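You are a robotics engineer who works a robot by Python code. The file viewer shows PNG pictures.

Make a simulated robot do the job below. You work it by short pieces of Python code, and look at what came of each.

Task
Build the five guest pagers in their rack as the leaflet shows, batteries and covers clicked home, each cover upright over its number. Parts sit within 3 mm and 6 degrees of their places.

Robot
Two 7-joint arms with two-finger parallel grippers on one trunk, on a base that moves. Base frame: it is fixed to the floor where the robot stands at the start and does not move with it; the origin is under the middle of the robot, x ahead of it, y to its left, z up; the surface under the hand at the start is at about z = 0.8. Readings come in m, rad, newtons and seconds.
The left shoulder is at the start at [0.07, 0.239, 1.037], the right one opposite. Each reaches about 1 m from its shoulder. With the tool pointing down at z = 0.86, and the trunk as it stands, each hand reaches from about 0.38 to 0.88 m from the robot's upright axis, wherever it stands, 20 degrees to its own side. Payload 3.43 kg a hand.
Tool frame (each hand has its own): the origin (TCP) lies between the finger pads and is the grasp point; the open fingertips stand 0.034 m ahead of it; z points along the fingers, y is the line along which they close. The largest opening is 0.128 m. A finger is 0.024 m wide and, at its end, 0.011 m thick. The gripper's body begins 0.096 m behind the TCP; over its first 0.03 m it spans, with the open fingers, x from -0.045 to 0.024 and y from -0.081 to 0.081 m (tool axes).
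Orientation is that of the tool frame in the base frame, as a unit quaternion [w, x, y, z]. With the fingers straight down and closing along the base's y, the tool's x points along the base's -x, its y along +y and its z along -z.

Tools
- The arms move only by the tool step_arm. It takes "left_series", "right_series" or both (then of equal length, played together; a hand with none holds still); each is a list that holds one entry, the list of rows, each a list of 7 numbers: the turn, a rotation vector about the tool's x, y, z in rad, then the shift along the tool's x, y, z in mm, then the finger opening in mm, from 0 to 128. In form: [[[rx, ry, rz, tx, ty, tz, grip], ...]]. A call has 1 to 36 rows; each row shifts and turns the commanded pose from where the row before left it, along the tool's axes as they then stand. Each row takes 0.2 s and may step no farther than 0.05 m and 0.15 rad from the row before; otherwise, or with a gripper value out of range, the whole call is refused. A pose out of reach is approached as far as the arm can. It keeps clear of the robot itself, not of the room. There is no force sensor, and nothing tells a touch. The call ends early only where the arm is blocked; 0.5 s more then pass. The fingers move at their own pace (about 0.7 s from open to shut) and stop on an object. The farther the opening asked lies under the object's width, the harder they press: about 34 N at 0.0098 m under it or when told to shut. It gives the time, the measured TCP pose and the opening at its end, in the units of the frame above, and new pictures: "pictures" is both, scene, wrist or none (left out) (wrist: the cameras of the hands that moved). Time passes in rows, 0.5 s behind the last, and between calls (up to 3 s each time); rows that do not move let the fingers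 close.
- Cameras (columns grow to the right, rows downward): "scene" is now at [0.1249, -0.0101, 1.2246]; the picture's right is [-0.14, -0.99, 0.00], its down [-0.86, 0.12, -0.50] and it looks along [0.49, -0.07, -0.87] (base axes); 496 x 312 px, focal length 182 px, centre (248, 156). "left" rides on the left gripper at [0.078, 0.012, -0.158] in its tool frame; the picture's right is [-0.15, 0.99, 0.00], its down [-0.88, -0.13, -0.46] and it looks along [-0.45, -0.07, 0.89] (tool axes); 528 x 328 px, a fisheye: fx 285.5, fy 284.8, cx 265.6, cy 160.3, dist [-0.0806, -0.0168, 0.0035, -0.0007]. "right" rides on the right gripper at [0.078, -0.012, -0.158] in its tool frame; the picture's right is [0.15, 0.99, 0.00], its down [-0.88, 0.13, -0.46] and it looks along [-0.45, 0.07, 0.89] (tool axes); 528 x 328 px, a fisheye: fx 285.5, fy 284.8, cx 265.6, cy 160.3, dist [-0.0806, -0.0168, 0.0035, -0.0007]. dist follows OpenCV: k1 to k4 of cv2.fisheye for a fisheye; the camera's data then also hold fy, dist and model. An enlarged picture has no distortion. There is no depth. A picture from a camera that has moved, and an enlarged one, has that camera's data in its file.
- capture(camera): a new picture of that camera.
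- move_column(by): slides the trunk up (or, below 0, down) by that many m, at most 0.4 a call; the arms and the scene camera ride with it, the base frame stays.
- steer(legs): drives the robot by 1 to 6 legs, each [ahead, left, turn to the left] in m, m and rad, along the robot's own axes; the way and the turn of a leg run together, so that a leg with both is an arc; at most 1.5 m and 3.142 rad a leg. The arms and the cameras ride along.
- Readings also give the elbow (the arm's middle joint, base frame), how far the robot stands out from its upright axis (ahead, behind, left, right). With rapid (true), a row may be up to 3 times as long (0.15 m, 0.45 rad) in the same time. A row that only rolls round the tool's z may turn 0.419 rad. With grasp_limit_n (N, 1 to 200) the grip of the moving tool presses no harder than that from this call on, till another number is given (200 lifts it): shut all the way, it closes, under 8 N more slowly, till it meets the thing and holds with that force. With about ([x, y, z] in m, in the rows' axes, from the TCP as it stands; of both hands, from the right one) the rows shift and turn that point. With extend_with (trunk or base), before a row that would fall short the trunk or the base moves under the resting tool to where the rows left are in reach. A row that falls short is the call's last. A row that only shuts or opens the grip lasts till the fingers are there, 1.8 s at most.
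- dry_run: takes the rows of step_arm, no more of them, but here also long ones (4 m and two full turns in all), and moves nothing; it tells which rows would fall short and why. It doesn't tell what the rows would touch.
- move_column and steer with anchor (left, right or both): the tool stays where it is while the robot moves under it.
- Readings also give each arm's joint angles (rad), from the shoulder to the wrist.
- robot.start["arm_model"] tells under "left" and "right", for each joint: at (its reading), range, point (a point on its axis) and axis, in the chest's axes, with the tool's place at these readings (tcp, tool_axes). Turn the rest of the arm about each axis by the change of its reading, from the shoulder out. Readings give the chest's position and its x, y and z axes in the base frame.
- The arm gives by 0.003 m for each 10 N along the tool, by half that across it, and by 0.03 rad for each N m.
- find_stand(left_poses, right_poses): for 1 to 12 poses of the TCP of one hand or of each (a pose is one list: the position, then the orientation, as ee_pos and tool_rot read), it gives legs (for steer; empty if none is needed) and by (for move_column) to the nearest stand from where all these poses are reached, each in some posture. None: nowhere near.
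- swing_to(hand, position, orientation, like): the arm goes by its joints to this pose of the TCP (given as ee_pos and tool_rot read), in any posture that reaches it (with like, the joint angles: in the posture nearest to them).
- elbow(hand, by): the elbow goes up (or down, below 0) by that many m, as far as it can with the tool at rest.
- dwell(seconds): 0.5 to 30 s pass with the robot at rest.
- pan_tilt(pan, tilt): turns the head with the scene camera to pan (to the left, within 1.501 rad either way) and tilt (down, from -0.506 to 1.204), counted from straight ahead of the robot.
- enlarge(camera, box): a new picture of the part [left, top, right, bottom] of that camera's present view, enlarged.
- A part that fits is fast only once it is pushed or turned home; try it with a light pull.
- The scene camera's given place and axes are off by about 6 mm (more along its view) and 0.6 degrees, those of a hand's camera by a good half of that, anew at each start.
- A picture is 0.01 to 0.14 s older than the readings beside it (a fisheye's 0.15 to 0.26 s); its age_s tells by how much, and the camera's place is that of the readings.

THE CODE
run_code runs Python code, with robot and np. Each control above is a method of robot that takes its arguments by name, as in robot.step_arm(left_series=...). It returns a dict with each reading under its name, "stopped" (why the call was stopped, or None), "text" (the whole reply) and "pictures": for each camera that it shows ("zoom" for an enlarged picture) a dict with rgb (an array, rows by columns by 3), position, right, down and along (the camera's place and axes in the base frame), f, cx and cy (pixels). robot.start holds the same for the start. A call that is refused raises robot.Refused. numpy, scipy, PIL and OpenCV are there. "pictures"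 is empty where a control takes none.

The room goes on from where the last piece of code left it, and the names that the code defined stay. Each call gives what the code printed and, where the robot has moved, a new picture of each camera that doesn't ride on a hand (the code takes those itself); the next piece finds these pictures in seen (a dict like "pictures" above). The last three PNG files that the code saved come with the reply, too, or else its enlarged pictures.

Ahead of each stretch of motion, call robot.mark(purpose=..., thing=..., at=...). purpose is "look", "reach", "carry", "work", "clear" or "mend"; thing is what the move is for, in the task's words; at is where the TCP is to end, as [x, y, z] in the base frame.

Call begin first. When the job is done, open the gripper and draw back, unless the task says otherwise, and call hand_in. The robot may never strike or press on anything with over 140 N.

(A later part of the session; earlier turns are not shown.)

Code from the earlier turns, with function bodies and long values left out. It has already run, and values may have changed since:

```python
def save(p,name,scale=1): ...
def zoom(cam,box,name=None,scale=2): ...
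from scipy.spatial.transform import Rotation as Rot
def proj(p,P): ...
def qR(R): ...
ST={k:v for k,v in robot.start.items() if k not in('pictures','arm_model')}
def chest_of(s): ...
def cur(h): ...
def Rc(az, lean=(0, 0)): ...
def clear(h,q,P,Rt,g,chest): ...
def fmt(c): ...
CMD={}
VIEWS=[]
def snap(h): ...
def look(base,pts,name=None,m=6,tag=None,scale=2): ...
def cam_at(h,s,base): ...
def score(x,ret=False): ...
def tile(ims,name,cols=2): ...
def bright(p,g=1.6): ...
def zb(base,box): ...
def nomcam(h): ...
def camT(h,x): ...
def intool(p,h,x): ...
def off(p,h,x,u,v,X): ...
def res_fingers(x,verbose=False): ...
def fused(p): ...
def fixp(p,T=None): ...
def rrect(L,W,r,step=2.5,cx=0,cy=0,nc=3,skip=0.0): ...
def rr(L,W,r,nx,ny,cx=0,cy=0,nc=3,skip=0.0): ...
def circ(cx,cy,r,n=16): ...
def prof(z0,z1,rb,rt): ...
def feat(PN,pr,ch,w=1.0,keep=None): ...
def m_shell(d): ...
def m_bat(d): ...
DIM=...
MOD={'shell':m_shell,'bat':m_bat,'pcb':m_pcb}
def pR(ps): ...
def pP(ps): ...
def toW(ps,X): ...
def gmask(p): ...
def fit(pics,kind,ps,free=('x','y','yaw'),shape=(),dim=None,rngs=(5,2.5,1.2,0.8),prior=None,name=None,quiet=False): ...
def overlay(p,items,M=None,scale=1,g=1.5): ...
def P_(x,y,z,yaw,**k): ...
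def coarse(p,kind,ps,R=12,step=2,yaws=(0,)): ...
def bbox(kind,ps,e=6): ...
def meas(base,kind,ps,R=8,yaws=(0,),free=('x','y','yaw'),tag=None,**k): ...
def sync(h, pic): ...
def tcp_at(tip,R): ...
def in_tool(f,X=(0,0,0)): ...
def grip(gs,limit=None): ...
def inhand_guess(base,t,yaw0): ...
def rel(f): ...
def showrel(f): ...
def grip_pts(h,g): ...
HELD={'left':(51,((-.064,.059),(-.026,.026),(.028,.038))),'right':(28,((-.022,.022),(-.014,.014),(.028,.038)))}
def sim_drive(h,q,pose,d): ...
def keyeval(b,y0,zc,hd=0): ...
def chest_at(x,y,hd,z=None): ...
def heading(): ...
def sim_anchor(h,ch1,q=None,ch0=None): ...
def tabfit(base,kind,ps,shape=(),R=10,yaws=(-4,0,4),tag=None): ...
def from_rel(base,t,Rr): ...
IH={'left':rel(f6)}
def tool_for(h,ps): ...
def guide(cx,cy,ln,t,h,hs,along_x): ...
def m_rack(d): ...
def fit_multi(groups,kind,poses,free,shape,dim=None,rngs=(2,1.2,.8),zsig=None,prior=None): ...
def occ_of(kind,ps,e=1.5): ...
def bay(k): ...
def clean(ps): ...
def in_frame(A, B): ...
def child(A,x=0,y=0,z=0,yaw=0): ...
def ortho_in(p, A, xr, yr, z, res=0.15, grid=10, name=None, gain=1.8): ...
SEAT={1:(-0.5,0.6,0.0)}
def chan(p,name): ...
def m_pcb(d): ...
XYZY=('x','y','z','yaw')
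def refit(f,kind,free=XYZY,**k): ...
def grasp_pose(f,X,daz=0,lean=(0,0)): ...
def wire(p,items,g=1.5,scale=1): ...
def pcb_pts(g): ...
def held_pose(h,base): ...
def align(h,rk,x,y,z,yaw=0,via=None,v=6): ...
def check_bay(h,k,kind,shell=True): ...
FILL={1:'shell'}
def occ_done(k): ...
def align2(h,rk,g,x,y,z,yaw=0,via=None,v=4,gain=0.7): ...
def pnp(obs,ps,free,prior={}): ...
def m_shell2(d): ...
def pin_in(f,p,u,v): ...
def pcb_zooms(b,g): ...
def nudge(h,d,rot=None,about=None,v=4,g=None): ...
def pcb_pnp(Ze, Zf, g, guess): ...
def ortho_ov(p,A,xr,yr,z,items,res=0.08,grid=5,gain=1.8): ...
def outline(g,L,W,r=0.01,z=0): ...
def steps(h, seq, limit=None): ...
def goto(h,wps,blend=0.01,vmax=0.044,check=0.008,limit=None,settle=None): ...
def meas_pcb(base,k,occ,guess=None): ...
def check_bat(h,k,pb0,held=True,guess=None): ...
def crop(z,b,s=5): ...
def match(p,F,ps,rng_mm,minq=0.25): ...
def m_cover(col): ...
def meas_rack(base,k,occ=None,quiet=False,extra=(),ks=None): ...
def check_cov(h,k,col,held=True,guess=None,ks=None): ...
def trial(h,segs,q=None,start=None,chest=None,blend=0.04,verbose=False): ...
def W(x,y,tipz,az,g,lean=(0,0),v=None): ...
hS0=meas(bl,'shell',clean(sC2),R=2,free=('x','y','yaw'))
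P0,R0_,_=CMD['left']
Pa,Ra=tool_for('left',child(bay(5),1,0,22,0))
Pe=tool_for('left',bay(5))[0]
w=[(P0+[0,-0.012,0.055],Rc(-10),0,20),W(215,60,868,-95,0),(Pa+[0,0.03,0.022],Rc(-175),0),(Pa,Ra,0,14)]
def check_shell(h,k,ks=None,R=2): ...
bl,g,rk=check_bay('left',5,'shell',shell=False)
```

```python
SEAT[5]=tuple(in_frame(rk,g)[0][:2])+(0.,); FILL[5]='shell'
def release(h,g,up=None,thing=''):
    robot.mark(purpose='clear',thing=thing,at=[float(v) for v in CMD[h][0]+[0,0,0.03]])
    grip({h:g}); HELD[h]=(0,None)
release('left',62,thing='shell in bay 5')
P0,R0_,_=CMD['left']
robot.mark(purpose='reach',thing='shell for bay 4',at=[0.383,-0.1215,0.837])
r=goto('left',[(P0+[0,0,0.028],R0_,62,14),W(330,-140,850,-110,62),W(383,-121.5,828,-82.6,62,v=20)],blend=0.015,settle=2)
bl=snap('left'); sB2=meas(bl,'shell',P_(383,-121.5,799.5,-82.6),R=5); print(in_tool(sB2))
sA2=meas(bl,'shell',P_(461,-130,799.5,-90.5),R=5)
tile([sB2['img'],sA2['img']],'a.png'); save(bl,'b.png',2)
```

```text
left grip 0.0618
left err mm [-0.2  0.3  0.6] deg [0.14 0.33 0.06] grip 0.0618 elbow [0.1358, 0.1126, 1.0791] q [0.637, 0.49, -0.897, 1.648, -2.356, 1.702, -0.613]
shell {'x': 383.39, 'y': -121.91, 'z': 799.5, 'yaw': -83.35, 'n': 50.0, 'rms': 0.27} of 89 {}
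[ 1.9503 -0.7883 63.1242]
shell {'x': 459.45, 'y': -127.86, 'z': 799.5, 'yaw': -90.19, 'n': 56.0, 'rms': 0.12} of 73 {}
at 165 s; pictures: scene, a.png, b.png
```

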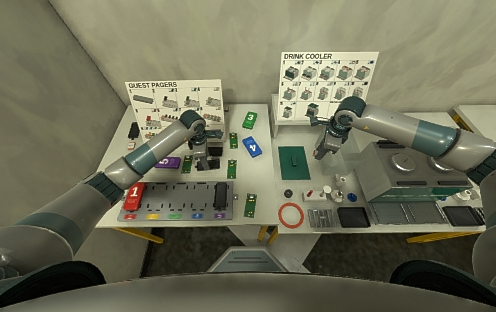

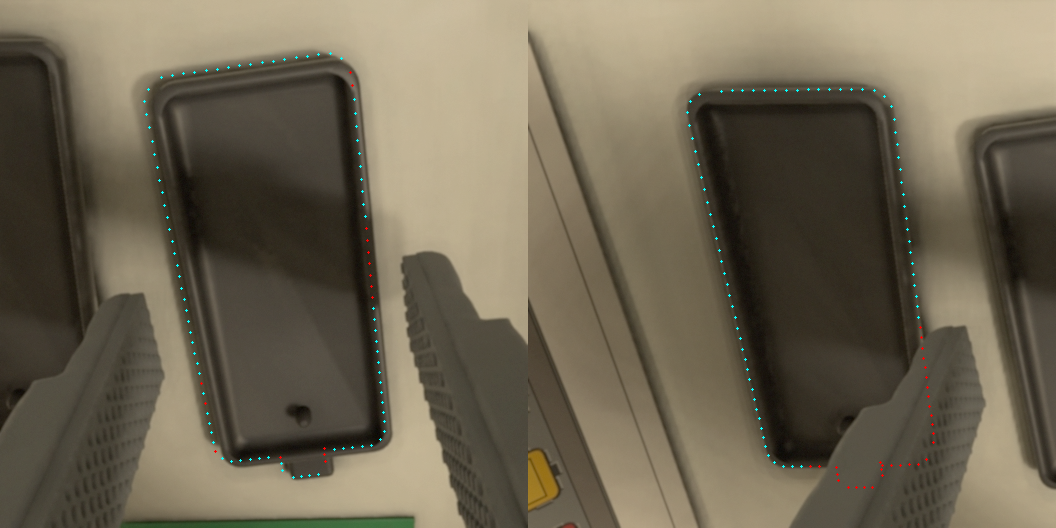

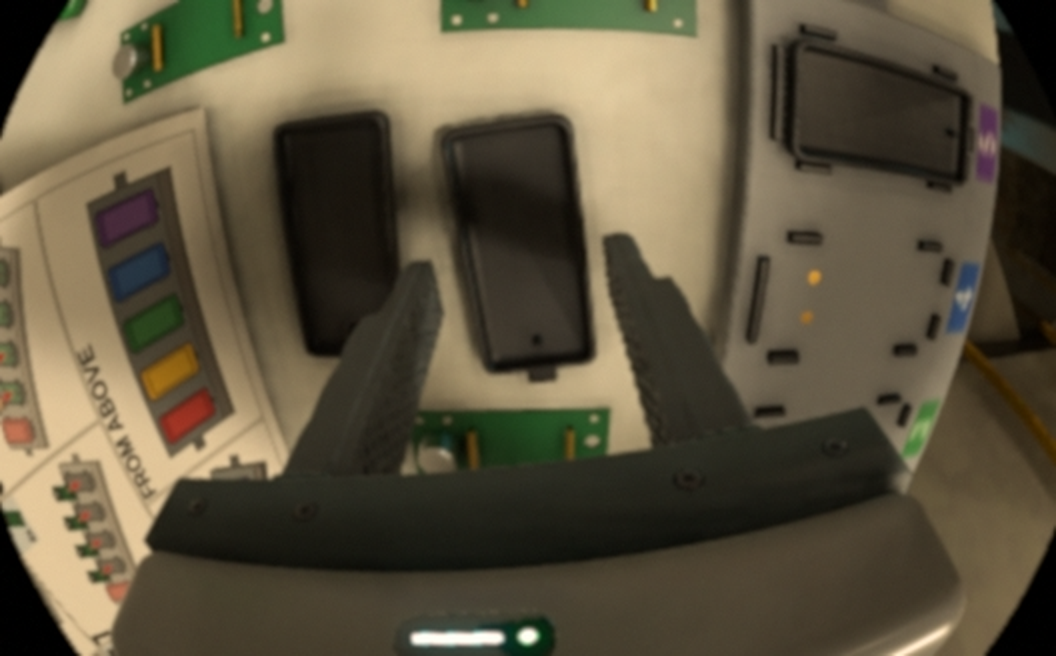

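```python
sync('left',sB2['pic'])
f=dict(child(sB2,-1.5,-1.5,0),yaw=-82.8); Pg,Rg=grasp_pose(f,(0,0,3.8))
r=goto('left',[(Pg,Rg,62,12)],settle=1)
r=grip({'left':0},limit=20)
bl=snap('left'); hS0=meas(bl,'shell',clean(f),R=1,free=('x','y','yaw')); showrel(hS0); hS0['img'].save('b.png')
assert 0.048<ST['left_grip_width']<0.052
t,Rr=rel(hS0); IH['left']=(np.array([t[0]-0.0015,0,t[2]]),Rr); HELD['left']=(51,((-.067,.056),(-.026,.026),(.026,.038)))
sync('left',hS0['pic']); P0,R0_,_=CMD['left']
Pa,Ra=tool_for('left',child(bay(4),0,0,20,0)); Pe=tool_for('left',bay(4))[0]
robot.mark(purpose='carry',thing='shell to bay 4',at=[float(v) for v in Pe])
r=goto('left',[(P0+[0,0,0.045],R0_,0,18),(Pa+[0.02,0,0.014],Rc(-8),0),(Pa,Ra,0,14)],blend=0.02)
bl,g,rk=check_shell('left',4)
```

```text
left err mm [ 0.6  0.3 -0.7] deg [ 0.25 -0.07  0.34] grip 0.0618 elbow [0.1287, 0.1072, 1.0735] q [0.616, 0.483, -0.916, 1.604, -2.384, 1.642, -0.628]
left grip 0.0506
shell {'x': 382.16, 'y': -120.82, 'z': 799.5, 'yaw': -83.02, 'pitch': 0.0, 'roll': 0.0, 'n': 53.0, 'rms': 0.05} of 57 {}
  in tool [ 0.42 -0.1  37.51] ypr [-0.14  0.18  0.06]
left err mm [ 0.4 -0.4 -2.3] deg [ 0.29 -0.27 -0.14] grip 0.0506 elbow [0.0521, 0.1863, 1.0739] q [0.429, 0.688, -0.965, 2.135, -2.403, 1.745, 1.105]
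shell in bay 4 [ 3.03  1.71 15.5 ] [-0.21  0.07  0.21] n 56 rms 0.09 | rack [222.0, -104.2, 814.0] n 335 rms 0.12
  in tool [ 0.04 -2.15 40.43] ypr [-0.19  0.18  0.06]
at 171 s; pictures: scene, b.png, a.png
```

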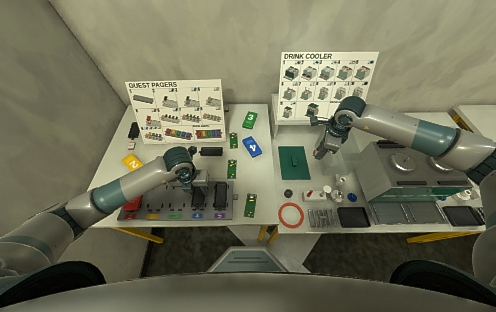

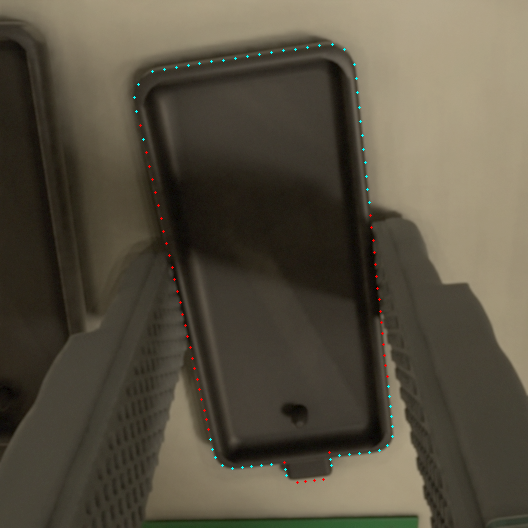

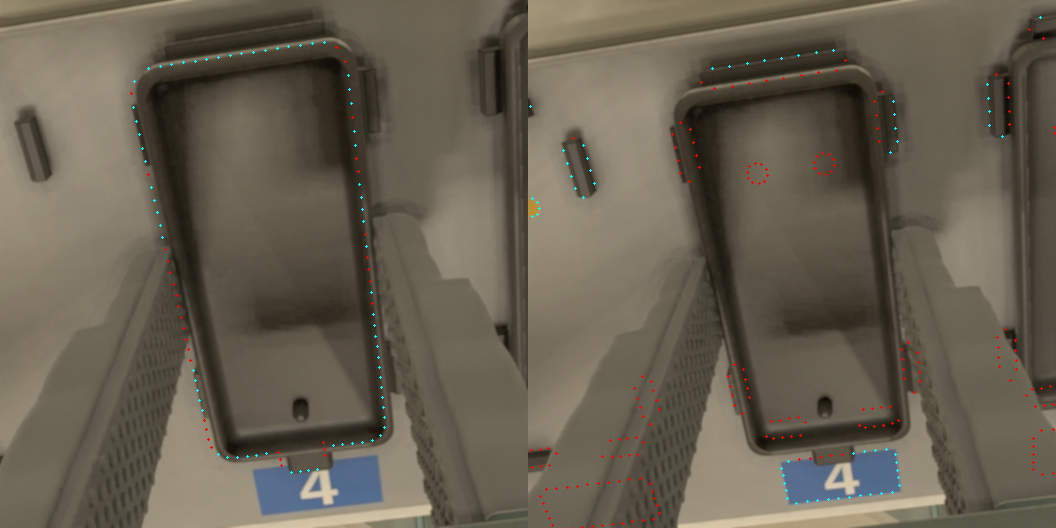

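```python
sv=[v for v in VIEWS if v.get('tag')=='shell']
def m_inner(d): 
    o=[feat(rr(d['Li'],d['Wi'],d['ri'],24,10),[0,d['Hi']],'dark',1.)]; o[0]['maxr']=1.0; return o
MOD['inner']=m_inner; DIM['inner']=dict(Li=104.5,Wi=45,ri=3,Hi=11.5,L=109.4,W=50.9,H=11.5)
ims=[]
for i in (3,4,12):
    v=sv[i]; 
    P,R=v['T']; 
    g0=from_rel(dict(v),np.array([-0.001,0,0.038]),Rot.from_euler('x',180,degrees=True)*Rot.from_euler('z',180 if i==12 else 0,degrees=True))
    go=fit(v,'shell',coarse(v,'shell',g0,3,1,(0,)),free=XYZY,rngs=(2.5,1.5,1,.8)); go['pic']=v; showrel(go)
    gi=fit(v,'inner',clean(go),free=('x','y'),shape=('Li','Wi'),rngs=(1,1,.8,.6)); print(in_frame(go,gi)[0]); ims.append(gi['img'])
tile(ims,'a.png',3)
```

```text
shell {'x': 755.47, 'y': 328.88, 'z': 847.89, 'yaw': -90.06, 'pitch': -0.21, 'roll': 2.17, 'n': 60.0, 'rms': 0.07} of 71 {}
  in tool [-8.18 -0.26 38.42] ypr [0.5  0.02 0.  ]
inner {'x': 755.54, 'y': 328.89, 'z': 847.89, 'yaw': -90.06, 'pitch': -0.21, 'roll': 2.17, 'n': 61.0, 'rms': 0.19} of 74 {'Li': 105.39, 'Wi': 44.03}
[-0.0058  0.0698 -0.0026]
shell {'x': 488.04, 'y': 67.73, 'z': 897.77, 'yaw': -88.09, 'pitch': -0.02, 'roll': 1.98, 'n': 51.0, 'rms': 0.11} of 59 {}
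  in tool [-8.25 -0.22 38.36] ypr [0.36 0.01 0.  ]
inner {'x': 488.29, 'y': 67.72, 'z': 897.77, 'yaw': -88.09, 'pitch': -0.02, 'roll': 1.98, 'n': 62.0, 'rms': 0.15} of 72 {'Li': 105.76, 'Wi': 44.24}
[ 0.0167  0.2478 -0.0086]
shell {'x': 230.26, 'y': -197.36, 'z': 838.24, 'yaw': 0.29, 'pitch': -0.23, 'roll': -0.01, 'n': 73.0, 'rms': 0.09} of 76 {}
  in tool [-0.85 -0.17 38.66] ypr [-179.93   -0.      0.  ]
inner {'x': 230.28, 'y': -197.26, 'z': 838.24, 'yaw': 0.29, 'pitch': -0.23, 'roll': -0.01, 'n': 53.0, 'rms': 0.12} of 70 {'Li': 104.86, 'Wi': 43.85}
[ 0.0294  0.0959 -0.0001]
at 171 s; pictures: a.png
```

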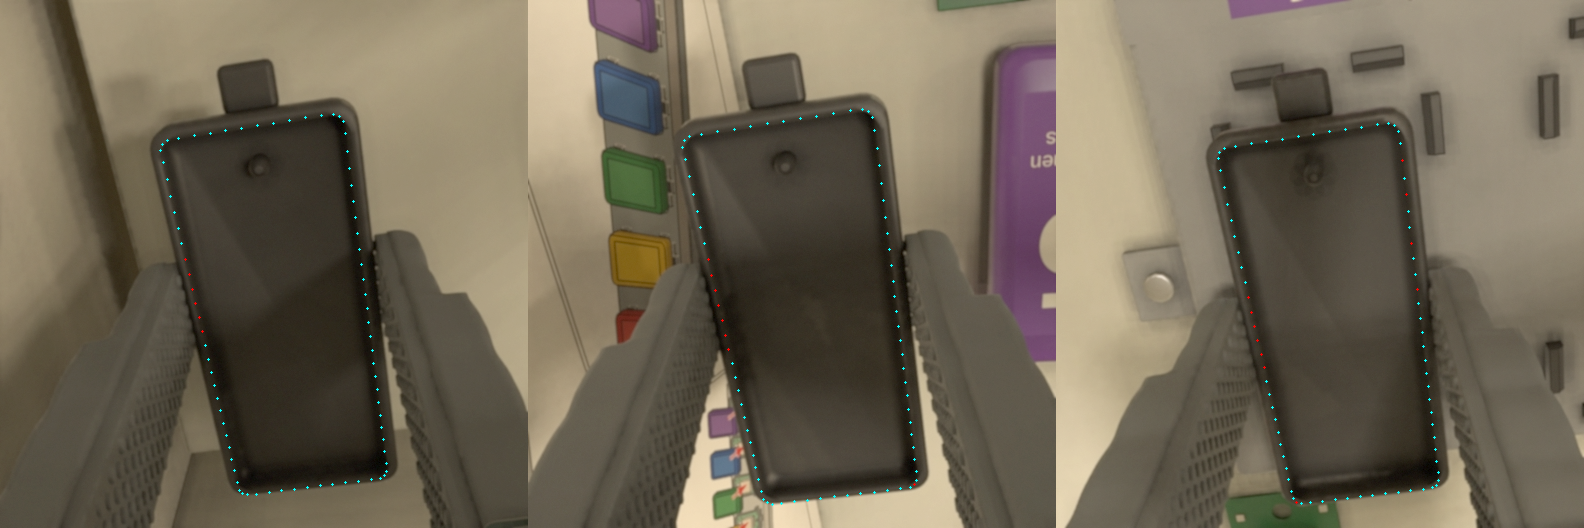

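```python
DIM['inner'].update(Hi=9,Li=104,Wi=44.6); ims=[]
for i in (3,4,12):
    v=sv[i]
    g0=from_rel(dict(v),np.array([-0.001,0,0.038]),Rot.from_euler('x',180,degrees=True)*Rot.from_euler('z',180 if i==12 else 0,degrees=True))
    go=fit(v,'shell',coarse(v,'shell',g0,3,1,(0,)),free=XYZY,rngs=(2.5,1.5,1,.8),quiet=True); go['pic']=v
    gi=fit(v,'inner',clean(go),free=('x','y'),shape=('Li','Wi'),rngs=(1,1,.8,.6)); print(in_frame(go,gi)[0]); ims.append(gi['img'])
for i in (15,16):
    v=sv[i]; g0=from_rel(dict(v),np.array([0.0,0,0.0378]),Rot.from_euler('x',180,degrees=True))
    gi=fit(v,'inner',g0,free=('x','y','yaw'),rngs=(1,1,.8,.6)); gi['pic']=v; showrel(gi); ims.append(gi['img'])
tile(ims,'a.png',3)
```

```text
inner {'x': 755.7, 'y': 329.03, 'z': 847.89, 'yaw': -90.06, 'pitch': -0.21, 'roll': 2.17, 'n': 59.0, 'rms': 0.16} of 73 {'Li': 104.79, 'Wi': 44.51}
[-0.1495  0.2251 -0.008 ]
inner {'x': 488.49, 'y': 67.95, 'z': 897.77, 'yaw': -88.09, 'pitch': -0.02, 'roll': 1.98, 'n': 60.0, 'rms': 0.14} of 70 {'Li': 105.28, 'Wi': 44.83}
[-0.2069  0.4536 -0.0156]
inner {'x': 230.49, 'y': -197.5, 'z': 838.24, 'yaw': 0.29, 'pitch': -0.23, 'roll': -0.01, 'n': 56.0, 'rms': 0.21} of 69 {'Li': 104.52, 'Wi': 44.54}
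[ 0.2344 -0.143  -0.001 ]
inner {'x': 382.47, 'y': -120.35, 'z': 799.21, 'yaw': -83.13, 'pitch': -0.18, 'roll': -0.06, 'n': 41.0, 'rms': 0.23} of 58 {}
  in tool [-0.   -0.46 37.8 ] ypr [-0.24  0.   -0.  ]
inner {'x': 225.49, 'y': -104.58, 'z': 832.14, 'yaw': 0.04, 'pitch': -0.44, 'roll': 0.22, 'n': 44.0, 'rms': 0.22} of 63 {}
  in tool [ 0.62 -0.1  37.81] ypr [0.05 0.   0.  ]
at 171 s; pictures: a.png
```

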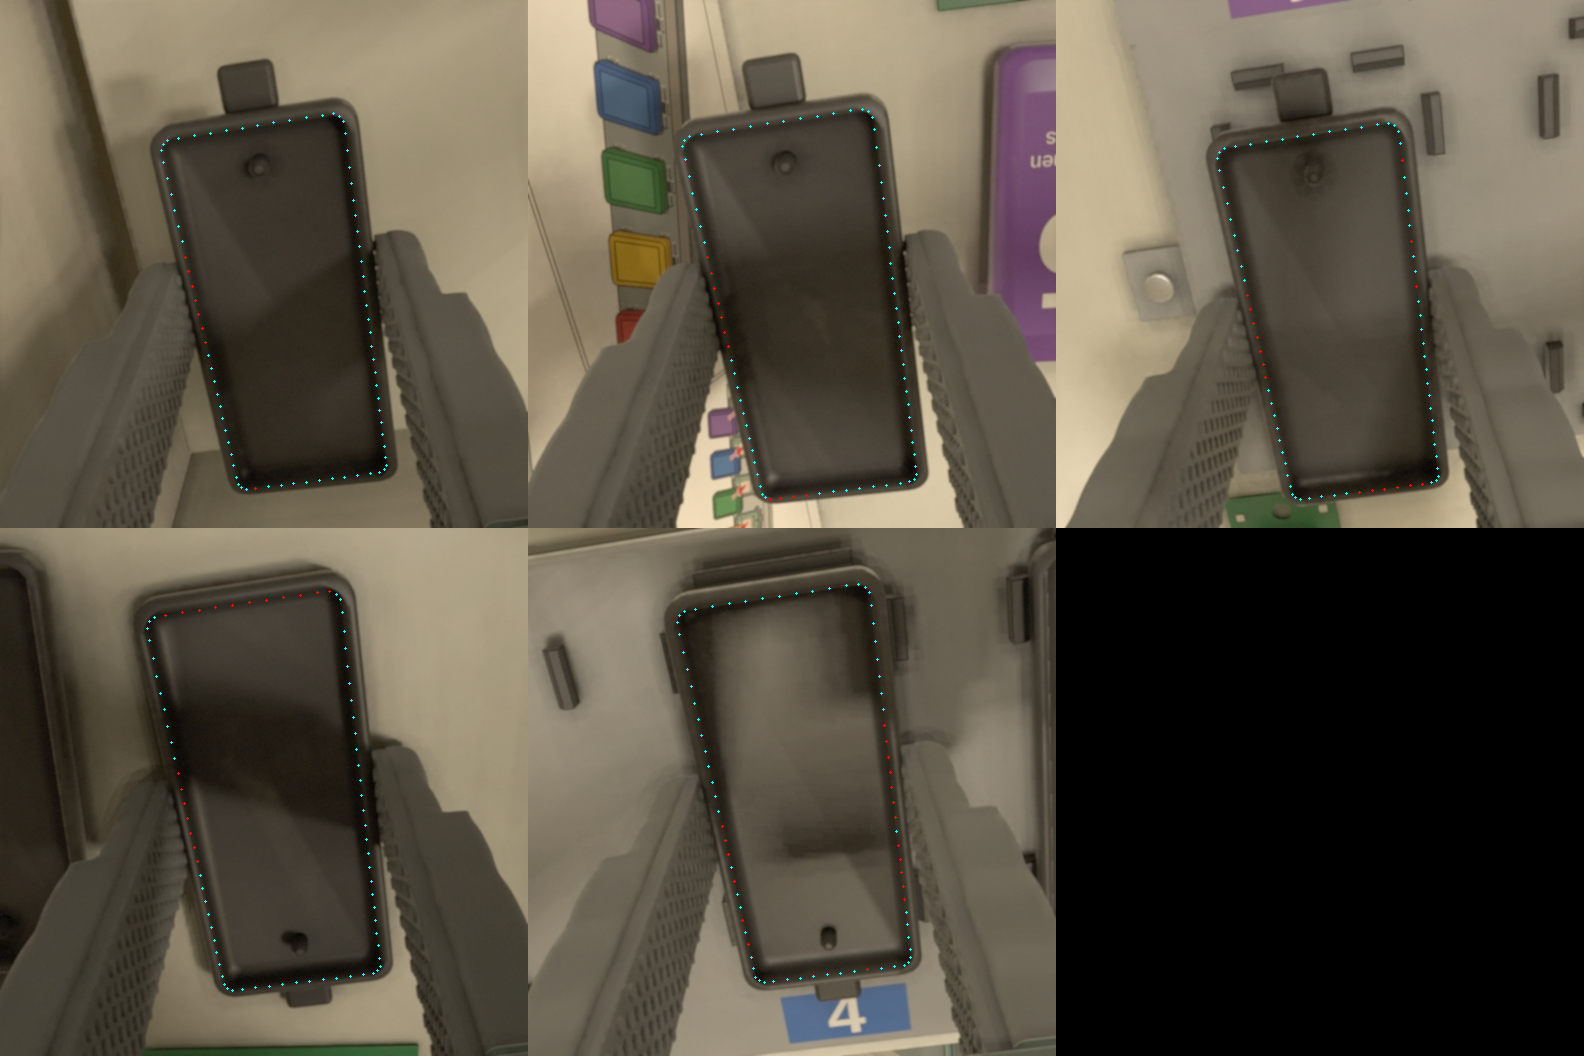

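```python
DIM['inner'].update(Li=104.8,Wi=44.6,Hi=9)
gi=fit(sv[16],'inner',clean(gi),free=('x','y','yaw'),rngs=(1,.8,.6)); gi['pic']=sv[16]; showrel(gi); print(in_frame(rk,gi))
t,Rr=rel(gi); IH['left']=(np.array([0.0004,-0.00012,0.0379]),Rr)
r=align('left',rk,0,0,-0.3,0,via=8,v=4)
def check_shell(h,k,ks=None):
    b=snap(h); g0=held_pose(h,b); bf=fixp(b); z=fixp(look(bf,bbox('shell',g0,6),m=2,tag='shell'))
    g=fit(z,'inner',g0,free=('x','y','yaw'),rngs=(1,1,.8,.6),quiet=True); g['pic']=z
    ks=ks or [j for j in range(k-2,k+3) if 1<=j<=5]
    rk=meas_rack(b,k,occ_of('shell',g)+occ_done(k),quiet=True,ks=ks)
    t,a=in_frame(rk,g); print('shell in bay',k,t.round(2),a.round(2),'n',g['n'],'rms %.2f'%g['rms'],'| rack',[round(float(rk[c]),1) for c in 'xyz'],'n',rk['n'],'rms %.2f'%rk['rms']); showrel(g)
    tile([g['img'],rk['img']],'a.png'); return b,g,rk
bl,g,rk=check_shell('left',4)
```

```text
inner {'x': 225.09, 'y': -104.49, 'z': 832.14, 'yaw': -0.12, 'pitch': -0.44, 'roll': 0.22, 'n': 59.0, 'rms': 0.25} of 69 {}
  in tool [ 0.22 -0.19 37.8 ] ypr [-0.11 -0.   -0.  ]
(array([ 3.1955, -0.2536, 18.1248]), array([-0.1298, -0.1168,  0.1508]))
left err mm [0.8 0.3 0.9] deg [-0.07  0.09  0.23] grip 0.0506 elbow [0.0405, 0.1833, 1.0669] q [0.405, 0.688, -0.972, 2.107, -2.426, 1.703, 1.093]
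shell in bay 4 [-0.69  0.4   0.74] [ 0.2   0.05 -0.12] n 60 rms 0.23 | rack [223.3, -104.1, 814.6] n 311 rms 0.11
  in tool [ 0.15 -0.24 37.9 ] ypr [-0.1 -0.  -0. ]
at 172 s; pictures: scene, a.png
```

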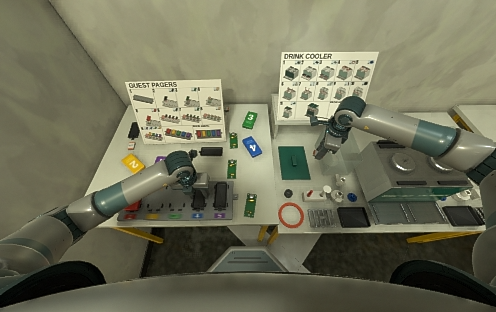

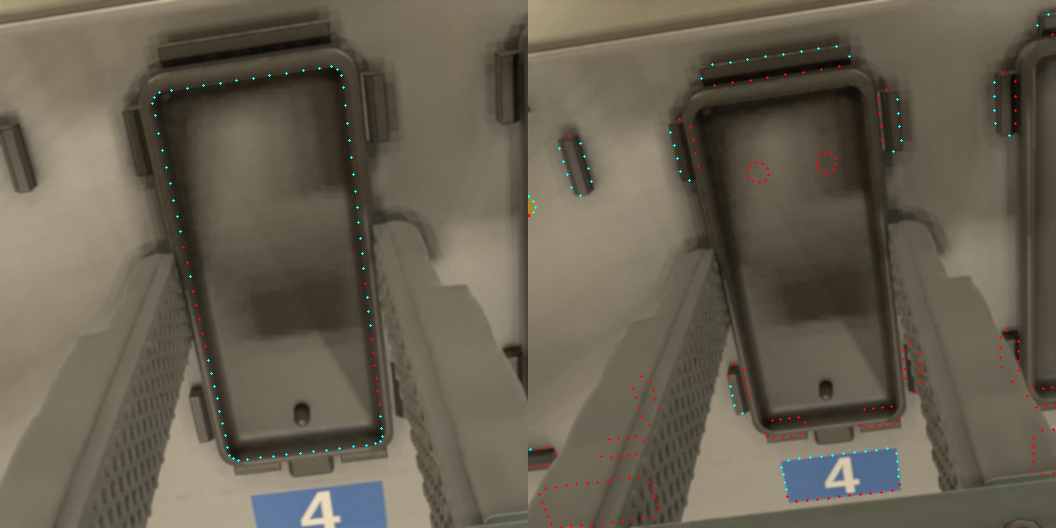

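```python
SEAT[4]=tuple(in_frame(rk,g)[0][:2])+(0.,); FILL[4]='shell'
release('left',62,thing='shell in bay 4')
P0,R0_,_=CMD['left']
robot.mark(purpose='reach',thing='shell for bay 3',at=[0.4595,-0.128,0.837])
r=goto('left',[(P0+[0,0,0.026],R0_,62,14),W(400,-122,846,-70,62),W(459.5,-128,826,-90.2,62,v=20)],blend=0.015,settle=2)
def meas_shell(b,guess,R=4):
    f=meas(b,'shell',guess,R=R,quiet=True); z=f['pic']
    best=None
    for dx in (-1.5,0,1.5):
        for dy in (-1.5,0,1.5):
            g=fit(z,'inner',child(clean(f),dx,dy,0),free=('x','y','yaw'),rngs=(1,.8,.6),quiet=True)
            if best is None or g['n']>best['n']: best=g
    best['pic']=z; print('outer',[round(float(f[k]),1) for k in('x','y','yaw')],'inner',[round(float(best[k]),1) for k in('x','y','yaw')],'n',best['n'],'rms %.2f'%best['rms'],'in tool',in_tool(best).round(1)); return best
bl=snap('left'); sA2=meas_shell(bl,P_(459.5,-128,799.5,-90.2)); sA2['img'].save('a.png')
```

```text
left grip 0.0628
left err mm [1.5 0.6 1.1] deg [-0.24  0.41  0.36] grip 0.0628 elbow [0.2136, 0.1001, 1.1553] q [0.937, 0.475, -1.25, 1.354, -2.112, 1.452, -0.738]
outer [462.4, -128.6, -90.2] inner [462.3, -129.0, -90.8] n 58 rms 0.28 in tool [ 1.5 -2.1 61.9]
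at 177 s; pictures: scene, a.png
```

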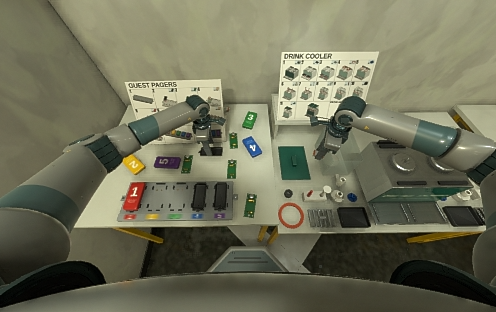

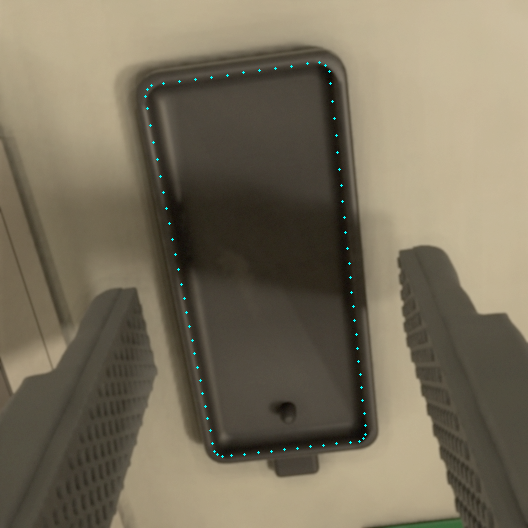

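```python
sync('left',sA2['pic'])
f=dict(child(sA2,-1.2,-1.0,0),yaw=-90.4); Pg,Rg=grasp_pose(f,(0,0,3.8))
r=goto('left',[(Pg,Rg,63,12)],settle=1)
r=grip({'left':0},limit=20)
bl=snap('left'); assert 0.048<ST['left_grip_width']<0.052
hS0=meas(bl,'shell',clean(f),R=1,free=('x','y','yaw')); showrel(hS0); hS0['img'].save('b.png')
t,Rr=rel(hS0); IH['left']=(np.array([t[0]-0.0003,-0.00015,t[2]]),Rot.from_euler('x',180,degrees=True)); HELD['left']=(51,((-.067,.056),(-.026,.026),(.026,.038)))
sync('left',hS0['pic']); P0,R0_,_=CMD['left']
Pa,Ra=tool_for('left',child(bay(3),-1,0,18,0)); Pe=tool_for('left',bay(3))[0]
robot.mark(purpose='carry',thing='shell to bay 3',at=[float(v) for v in Pe])
r=goto('left',[(P0+[-0.008,0,0.045],R0_,0,18),(Pa+[0.025,-0.01,0.016],Rc(-8),0),(Pa,Ra,0,14)],blend=0.02)
bl,g,rk=check_shell('left',3)
```

```text
left err mm [0.2 1.1 2.1] deg [-0.24 -0.08  0.08] grip 0.0628 elbow [0.2093, 0.0935, 1.1457] q [0.916, 0.457, -1.262, 1.306, -2.131, 1.403, -0.766]
left grip 0.0504
shell {'x': 462.04, 'y': -128.67, 'z': 799.5, 'yaw': -89.65, 'pitch': 0.0, 'roll': 0.0, 'n': 45.0, 'rms': 0.29} of 68 {}
  in tool [ 1.28 -1.03 37.63] ypr [ 0.99 -0.21 -0.07]
left err mm [ 0.1  1.6 -1.9] deg [-0.   -0.11 -0.11] grip 0.0504 elbow [0.0175, 0.2585, 1.131] q [0.396, 0.918, -0.934, 2.131, -2.306, 1.562, 0.998]
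shell in bay 3 [-0.3   3.17 15.94] [-0.3   0.25 -0.07] n 41 rms 0.18 | rack [222.5, -14.4, 814.8] n 302 rms 0.12
  in tool [ 0.96 -0.45 37.63] ypr [-0.21 -0.   -0.  ]
at 183 s; pictures: scene, b.png, a.png
```

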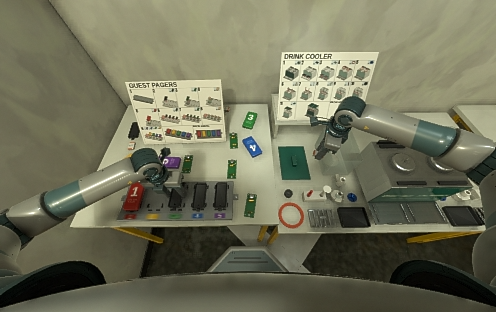

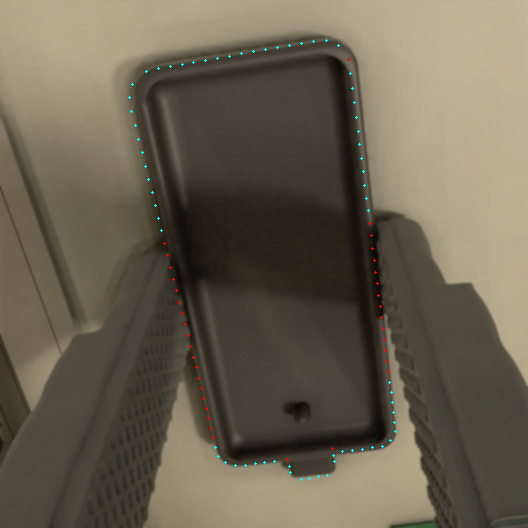

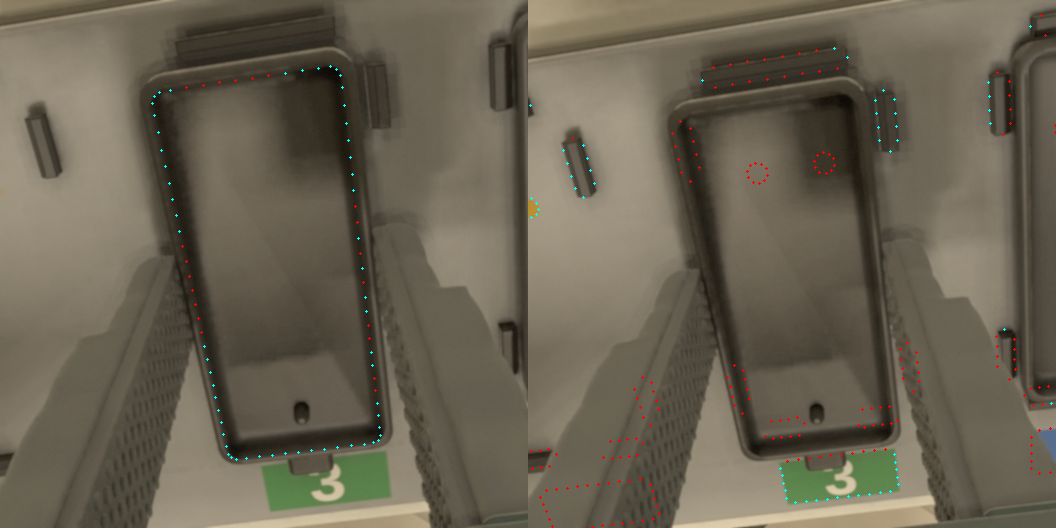

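```python
t,Rr=rel(g); IH['left']=(np.array([t[0],-0.00025,t[2]]),Rr)
r=align('left',rk,0,0.2,-0.3,0,via=8,v=4)
bl,g,rk=check_shell('left',3)
```

```text
left err mm [ 0.1 -0.9  0.8] deg [0.11 0.08 0.11] grip 0.0504 elbow [0.0111, 0.2502, 1.1191] q [0.38, 0.897, -0.946, 2.103, -2.34, 1.541, 0.998]
shell in bay 3 [-0.06 -0.76  0.52] [ 0.14 -0.06  0.16] n 34 rms 0.37 | rack [222.2, -13.8, 814.5] n 261 rms 0.12
  in tool [ 1.16 -0.29 37.63] ypr [-0.08  0.    0.  ]
at 184 s; pictures: scene, a.png
```

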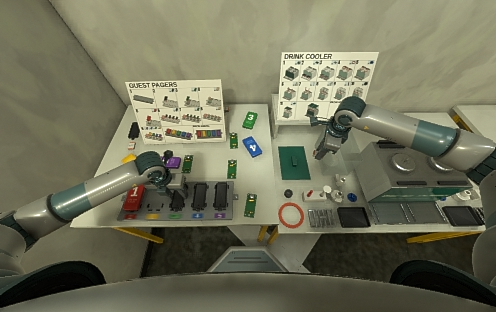

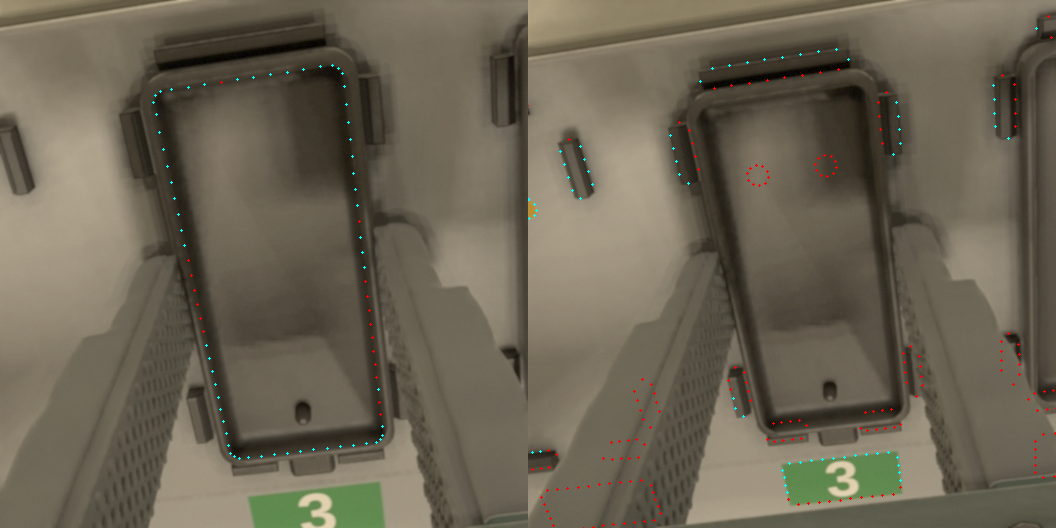

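```python
SEAT[3]=tuple(in_frame(rk,g)[0][:2])+(0.,); FILL[3]='shell'
sc=robot.capture(camera='scene')['pictures']['scene']
u=proj(sc,np.array([[.61,.305,.805],[.4966,.282,.805]])); print(u)
zD=zoom('scene',[112,116,160,156]); save(bright(zD,1.6),'b.png',2)
fD=fit(zD,'shell',coarse(zD,'shell',P_(610,305,799.5,2),16,2,(-8,-4,0,4,8)),rngs=(4,2.5,1.5)); fD['img'].resize((fD['img'].width*2,fD['img'].height*2)).save('a.png')
for zc_ in (1.38,1.33):
  ch=chest_of(ST); ch1=(np.r_[ch[0][:2],zc_],ch[1]); q0=sim_anchor('left',ch1)
  for ln in (-12,-18,-25):
    print('trunk',zc_,'lean',ln)
    q,s=trial('left',[('toD',[W(223,-14,850,0,62),W(430,215,890,0,62,(ln/2,0)),W(595,305,850,2,62,(ln,0)),W(610,305,804,2,62,(ln,0))]),
       ('bay2',[W(595,305,860,2,50,(ln,0)),W(420,210,880,0,50,(ln,0)),W(223,76,845,0,50,(ln,0)),W(223,76,819,0,50,(ln,0))])],q0,None,ch1)
```

```text
[[136.5312 129.6594]
 [133.9522 146.3565]]
shell {'x': 606.94, 'y': 312.39, 'z': 799.5, 'yaw': 6.35, 'n': 35.0, 'rms': 0.46} of 72 {}
left anchor {'back': 510, 'left': 108, 'leafA': 335, 'leafG': 236, 'table': 168} err 0.0000 [ 0.38  0.9  -0.95  2.1  -2.34  1.54  1.  ] sw 74
trunk 1.38 lean -12
toD: left 16 rows; min {'back': 158, 'left': 75, 'leafA': 53, 'leafG': -5, 'table': 147} err 0.0517 limit 0.23 end q [ 1.1   0.6  -1.47  0.26 -1.46  0.87 -0.32] sw 97 elbow [0.241 0.15  1.206]
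bay2: left 14 rows; min {'back': 162, 'left': 37, 'leafA': 60, 'leafG': 4, 'table': 162} err 0.0460 limit 0.23 end q [ 0.91  1.21 -1.76  2.14 -2.5   0.99  1.27] sw 113 elbow [0.028 0.325 1.265]
trunk 1.38 lean -18
toD: left 16 rows; min {'back': 166, 'left': 71, 'leafA': 64, 'leafG': -4, 'table': 142} err 0.0328 limit 0.23 end q [ 1.17  0.58 -2.21  0.27 -0.62  0.71 -0.47] sw 137 elbow [0.236 0.151 1.212]
bay2: left 14 rows; min {'back': 170, 'left': 26, 'leafA': 72, 'leafG': 5, 'table': 157} err 0.0246 limit 0.23 end q [-0.14  1.01 -0.48  2.18 -2.61  1.24  0.82] sw 81 elbow [-0.115  0.29   1.136]
trunk 1.38 lean -25
toD: left 16 rows; min {'back': 168, 'left': 66, 'leafA': 76, 'leafG': -4, 'table': 132} err 0.0201 limit 0.36 end q [ 1.01  0.66 -1.31  0.4  -1.48  0.69 -0.36] sw 91 elbow [0.203 0.176 1.195]
bay2: left 14 rows; min {'back': 172, 'left': 23, 'leafA': 85, 'leafG': 6, 'table': 138} err 0.0151 limit 0.12 end q [-0.38  0.67 -0.07  2.21 -2.74  1.28  0.46] sw 60 elbow [-0.204  0.203  1.056]
left anchor {'back': 510, 'left': 99, 'leafA': 335, 'leafG': 236, 'table': 168} err 0.0000 [ 0.43  0.93 -0.91  2.2  -2.26  1.64  1.04] sw 73
trunk 1.33 lean -12
toD: left 16 rows; min {'back': 158, 'left': 62, 'leafA': 53, 'leafG': -5, 'table': 147} err 0.0324 limit 0.19 end q [ 1.18  0.58 -1.58  0.23 -1.34  0.96 -0.37] sw 101 elbow [0.247 0.147 1.184]
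bay2: left 14 rows; min {'back': 162, 'left': 27, 'leafA': 60, 'leafG': 4, 'table': 162} err 0.0254 limit 0.19 end q [ 1.37  1.22 -2.21  2.24 -2.45  0.96  1.38] sw 119 elbow [0.054 0.329 1.278]
trunk 1.33 lean -18
toD: left 16 rows; min {'back': 166, 'left': 59, 'leafA': 64, 'leafG': -4, 'table': 142} err 0.0175 limit 0.28 end q [ 1.26  0.61 -2.2   0.32 -0.69  0.78 -0.43] sw 134 elbow [0.237 0.16  1.197]
bay2: left 14 rows; min {'back': 170, 'left': 17, 'leafA': 72, 'leafG': 5, 'table': 157} err 0.0102 limit 0.20 end q [-0.11  1.07 -0.43  2.29 -2.54  1.32  0.86] sw 82 elbow [-0.106  0.306  1.111]
trunk 1.33 lean -25
toD: left 16 rows; min {'back': 168, 'left': 56, 'leafA': 76, 'leafG': -4, 'table': 132} err 0.0000 limit 0.27 end q [ 1.11  0.64 -1.42  0.3  -1.34  0.79 -0.45] sw 95 elbow [0.215 0.164 1.175]
bay2: left 14 rows; min {'back': 172, 'left': 13, 'leafA': 85, 'leafG': 6, 'table': 114} err 0.0000 limit 0.16 end q [-0.35  0.78 -0.07  2.32 -2.68  1.37  0.57] sw 64 elbow [-0.187  0.237  1.032]
at 184 s; pictures: b.png, a.png
```

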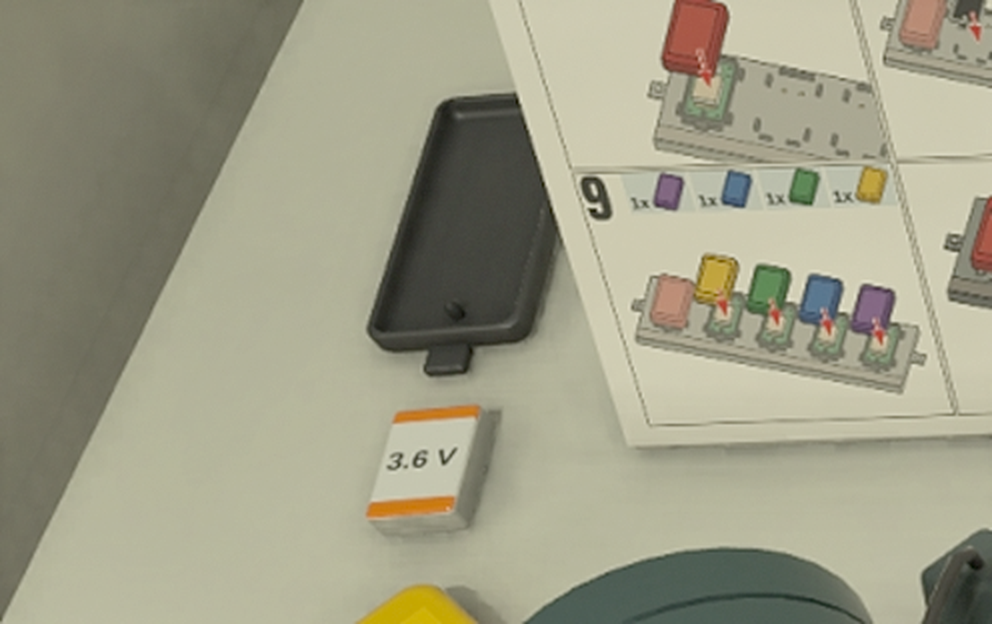

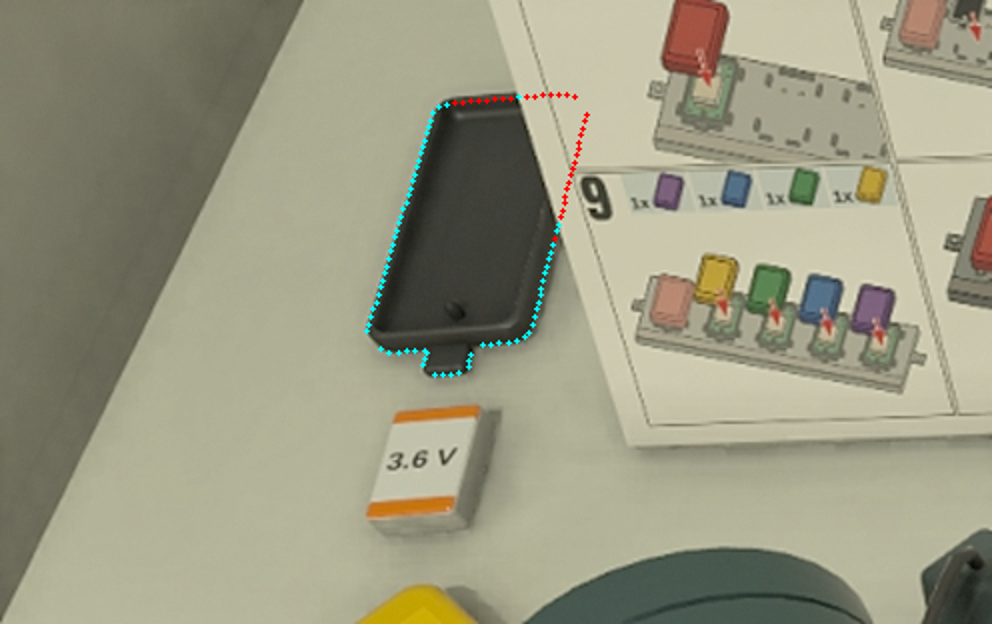

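```python
ch=chest_of(ST); print(ch[0], ST['robot x, y, heading'])
for d in ((0.095,0.11),(0.085,0.10)):
  for pre in ((400,195),(380,195)):
    print('drive',d,'pre',pre)
    q,s=trial('left',[('pre',[W(223,-14,850,0,62),W(pre[0],pre[1],875,4,66)])])
    sim_drive('left',q,s,(d[0],d[1],0)); ch1=(ch[0]+[d[0],d[1],0],ch[1]); s1=(s[0]+[d[0],d[1],0],s[1],s[2])
    q,s=trial('left',[('toD',[W(570,311,850,6,66),W(604,312,828,6,66),W(604,312,804,6,66)]),('back',[W(600,312,850,6,50),W(pre[0]+d[0]*1e3,pre[1]+d[1]*1e3,875,3,50)])],q,s1,ch1)
    s2=(s[0]-[d[0],d[1],0],s[1],s[2])
    q,s=trial('left',[('bay2',[W(240,90,850,0,50),W(223,76,819,0,50)])],q,s2,ch)
print(clear('right',np.array(ST['right_joint angles']),cur('right')[0]+[.1,.11,0],cur('right')[1].as_matrix(),27,(ch[0]+[.1,.11,0],ch[1]))[0])
```

```text
[-0.1814 -0.3024  1.3804] [-0.1851, -0.3045, -0.011]
drive (0.095, 0.11) pre (400, 195)
pre: left 10 rows; min {'back': 326, 'left': 79, 'leafA': 200, 'leafG': 77, 'table': 180} err 0.0000 limit 0.38 end q [ 0.68  0.96 -0.81  1.44 -2.02  1.48  0.39] sw 75 elbow [0.073 0.273 1.189]
left drive {'back': 231, 'left': -21, 'leafA': 133, 'leafG': 26, 'table': 223}
toD: left 6 rows; min {'back': 121, 'left': -12, 'leafA': 42, 'leafG': 8, 'table': 152} err 0.0000 limit 0.53 end q [ 0.9   0.61 -0.87  0.68 -2.12  1.33  0.06] sw 65 elbow [0.283 0.27  1.172]
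back: left 6 rows; min {'back': 122, 'left': -20, 'leafA': 47, 'leafG': 10, 'table': 166} err 0.0000 limit 0.52 end q [ 0.68  0.96 -0.81  1.44 -2.03  1.49  0.37] sw 74 elbow [0.168 0.382 1.188]
bay2: left 8 rows; min {'back': 338, 'left': 57, 'leafA': 209, 'leafG': 86, 'table': 167} err 0.0000 limit 0.49 end q [ 0.33  1.07 -0.87  2.03 -2.23  1.38  0.83] sw 85 elbow [-0.018  0.299  1.171]
drive (0.095, 0.11) pre (380, 195)
pre: left 9 rows; min {'back': 346, 'left': 73, 'leafA': 217, 'leafG': 94, 'table': 181} err 0.0000 limit 0.38 end q [ 0.64  1.01 -0.8   1.51 -2.01  1.47  0.42] sw 77 elbow [0.056 0.284 1.193]
left drive {'back': 251, 'left': -32, 'leafA': 149, 'leafG': 40, 'table': 223}
toD: left 6 rows; min {'back': 121, 'left': -22, 'leafA': 42, 'leafG': 8, 'table': 152} err 0.0000 limit 0.53 end q [ 0.9   0.61 -0.87  0.68 -2.12  1.33  0.06] sw 65 elbow [0.283 0.27  1.172]
back: left 7 rows; min {'back': 122, 'left': -31, 'leafA': 46, 'leafG': 10, 'table': 165} err 0.0000 limit 0.53 end q [ 0.63  1.   -0.8   1.51 -2.02  1.47  0.41] sw 76 elbow [0.152 0.393 1.192]
bay2: left 7 rows; min {'back': 359, 'left': 56, 'leafA': 227, 'leafG': 104, 'table': 167} err 0.0000 limit 0.49 end q [ 0.32  1.07 -0.87  2.03 -2.23  1.38  0.83] sw 85 elbow [-0.018  0.299  1.171]
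drive (0.085, 0.1) pre (400, 195)
pre: left 10 rows; min {'back': 326, 'left': 79, 'leafA': 200, 'leafG': 77, 'table': 180} err 0.0000 limit 0.38 end q [ 0.68  0.96 -0.81  1.44 -2.02  1.48  0.39] sw 75 elbow [0.073 0.273 1.189]
left drive {'back': 241, 'left': -11, 'leafA': 137, 'leafG': 26, 'table': 223}
toD: left 6 rows; min {'back': 121, 'left': -2, 'leafA': 42, 'leafG': 8, 'table': 152} err 0.0000 limit 0.50 end q [ 0.95  0.57 -0.87  0.53 -2.11  1.3  -0.03] sw 64 elbow [0.291 0.243 1.182]
back: left 6 rows; min {'back': 123, 'left': -10, 'leafA': 47, 'leafG': 10, 'table': 167} err 0.0000 limit 0.52 end q [ 0.68  0.96 -0.81  1.44 -2.03  1.49  0.37] sw 74 elbow [0.158 0.372 1.188]
bay2: left 8 rows; min {'back': 338, 'left': 57, 'leafA': 209, 'leafG': 86, 'table': 167} err 0.0000 limit 0.49 end q [ 0.32  1.07 -0.87  2.03 -2.23  1.39  0.83] sw 85 elbow [-0.018  0.299  1.171]
drive (0.085, 0.1) pre (380, 195)
pre: left 9 rows; min {'back': 346, 'left': 73, 'leafA': 217, 'leafG': 94, 'table': 181} err 0.0000 limit 0.38 end q [ 0.64  1.01 -0.8   1.51 -2.01  1.47  0.42] sw 77 elbow [0.056 0.284 1.193]
left drive {'back': 261, 'left': -22, 'leafA': 153, 'leafG': 40, 'table': 223}
toD: left 7 rows; min {'back': 121, 'left': -14, 'leafA': 42, 'leafG': 8, 'table': 152} err 0.0000 limit 0.50 end q [ 0.95  0.57 -0.87  0.53 -2.11  1.3  -0.03] sw 64 elbow [0.291 0.243 1.182]
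back: left 7 rows; min {'back': 122, 'left': -21, 'leafA': 47, 'leafG': 10, 'table': 165} err 0.0000 limit 0.53 end q [ 0.63  1.   -0.8   1.51 -2.02  1.47  0.4 ] sw 76 elbow [0.142 0.383 1.191]
bay2: left 7 rows; min {'back': 359, 'left': 56, 'leafA': 227, 'leafG': 104, 'table': 167} err 0.0000 limit 0.49 end q [ 0.32  1.07 -0.87  2.03 -2.23  1.39  0.83] sw 85 elbow [-0.018  0.299  1.171]
{'back': np.float64(0.3061398566706175), 'left': np.float64(0.8416021089323312), 'leafA': np.float64(0.3371838976239795), 'leafG': np.float64(0.2684221006829197), 'table': np.float64(0.2604338634420057)}
at 184 s; pictures: none, as the robot has not moved
```

```python
d=(0.09,0.105)
for pre in ((485,232,895),(495,238,890)):
    print('pre',pre)
    q,s=trial('left',[('pre',[W(223,-14,850,0,62),W(pre[0],pre[1],pre[2],4,62)])])
    sim_drive('left',q,s,(d[0],d[1],0)); ch1=(ch[0]+[d[0],d[1],0],ch[1]); s1=(s[0]+[d[0],d[1],0],s[1],s[2])
    q,s=trial('left',[('toD',[W(604,313,835,6,64),W(604,312,804,6,64)])],q,s1,ch1)
    HELD['left']=(51,((-.067,.056),(-.026,.026),(.026,.038)))
    q,s=trial('left',[('back',[W(600,314,840,6,50),W(575,340,890,3,50)])],q,s,ch1)
    c_,C_=ch1; w={}
    for t in np.linspace(0,1,30):
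        dd=-t*np.array([d[0],d[1],0]); cl,_=clear('left',q,s[0]+dd,s[1].as_matrix(),50,(c_+dd,C_))
        for k,v in cl.items(): w[k]=min(w.get(k,9),v)
    print('drive back',fmt(w))
    s2=(s[0]-[d[0],d[1],0],s[1],s[2])
    q,s=trial('left',[('bay2',[W(240,90,850,0,50),W(223,76,819,0,50)])],q,s2,ch)
    HELD['left']=(0,None)
```

```text
pre (485, 232, 895)
pre: left 12 rows; min {'back': 241, 'left': 88, 'leafA': 136, 'leafG': 12, 'table': 180} err 0.0000 limit 0.38 end q [ 0.9   0.81 -0.84  1.02 -2.06  1.51  0.14] sw 67 elbow [0.148 0.227 1.202]
left drive {'back': 151, 'left': 30, 'leafA': 100, 'leafG': -3, 'table': 243}
toD: left 5 rows; min {'back': 121, 'left': 40, 'leafA': 42, 'leafG': 8, 'table': 152} err 0.0000 limit 0.52 end q [ 0.93  0.59 -0.87  0.61 -2.12  1.31  0.02] sw 65 elbow [0.286 0.257 1.176]
back: left 5 rows; min {'back': 123, 'left': 33, 'leafA': 47, 'leafG': 10, 'table': 165} err 0.0000 limit 0.51 end q [ 0.9   0.8  -0.84  1.   -2.06  1.49  0.11] sw 67 elbow [0.239 0.329 1.201]
drive back {'back': 151, 'left': 33, 'leafA': 100, 'leafG': -4, 'table': 238}
bay2: left 10 rows; min {'back': 254, 'left': 57, 'leafA': 143, 'leafG': 20, 'table': 167} err 0.0000 limit 0.49 end q [ 0.33  1.07 -0.88  2.03 -2.23  1.38  0.83] sw 85 elbow [-0.017  0.299  1.171]
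pre (495, 238, 890)
pre: left 12 rows; min {'back': 231, 'left': 89, 'leafA': 124, 'leafG': 40, 'table': 181} err 0.0000 limit 0.38 end q [ 0.92  0.78 -0.84  0.94 -2.07  1.49  0.09] sw 67 elbow [0.16  0.217 1.203]
left drive {'back': 141, 'left': 39, 'leafA': 95, 'leafG': 9, 'table': 238}
toD: left 5 rows; min {'back': 121, 'left': 45, 'leafA': 42, 'leafG': 8, 'table': 152} err 0.0000 limit 0.54 end q [ 0.93  0.59 -0.87  0.61 -2.11  1.31  0.02] sw 65 elbow [0.286 0.257 1.176]
back: left 5 rows; min {'back': 123, 'left': 33, 'leafA': 47, 'leafG': 10, 'table': 165} err 0.0000 limit 0.51 end q [ 0.9   0.8  -0.84  1.   -2.06  1.49  0.11] sw 67 elbow [0.239 0.329 1.201]
drive back {'back': 151, 'left': 33, 'leafA': 100, 'leafG': -4, 'table': 238}
bay2: left 10 rows; min {'back': 254, 'left': 57, 'leafA': 143, 'leafG': 20, 'table': 167} err 0.0000 limit 0.49 end q [ 0.33  1.07 -0.88  2.03 -2.23  1.38  0.83] sw 85 elbow [-0.017  0.299  1.171]
at 184 s; pictures: none, as the robot has not moved
```

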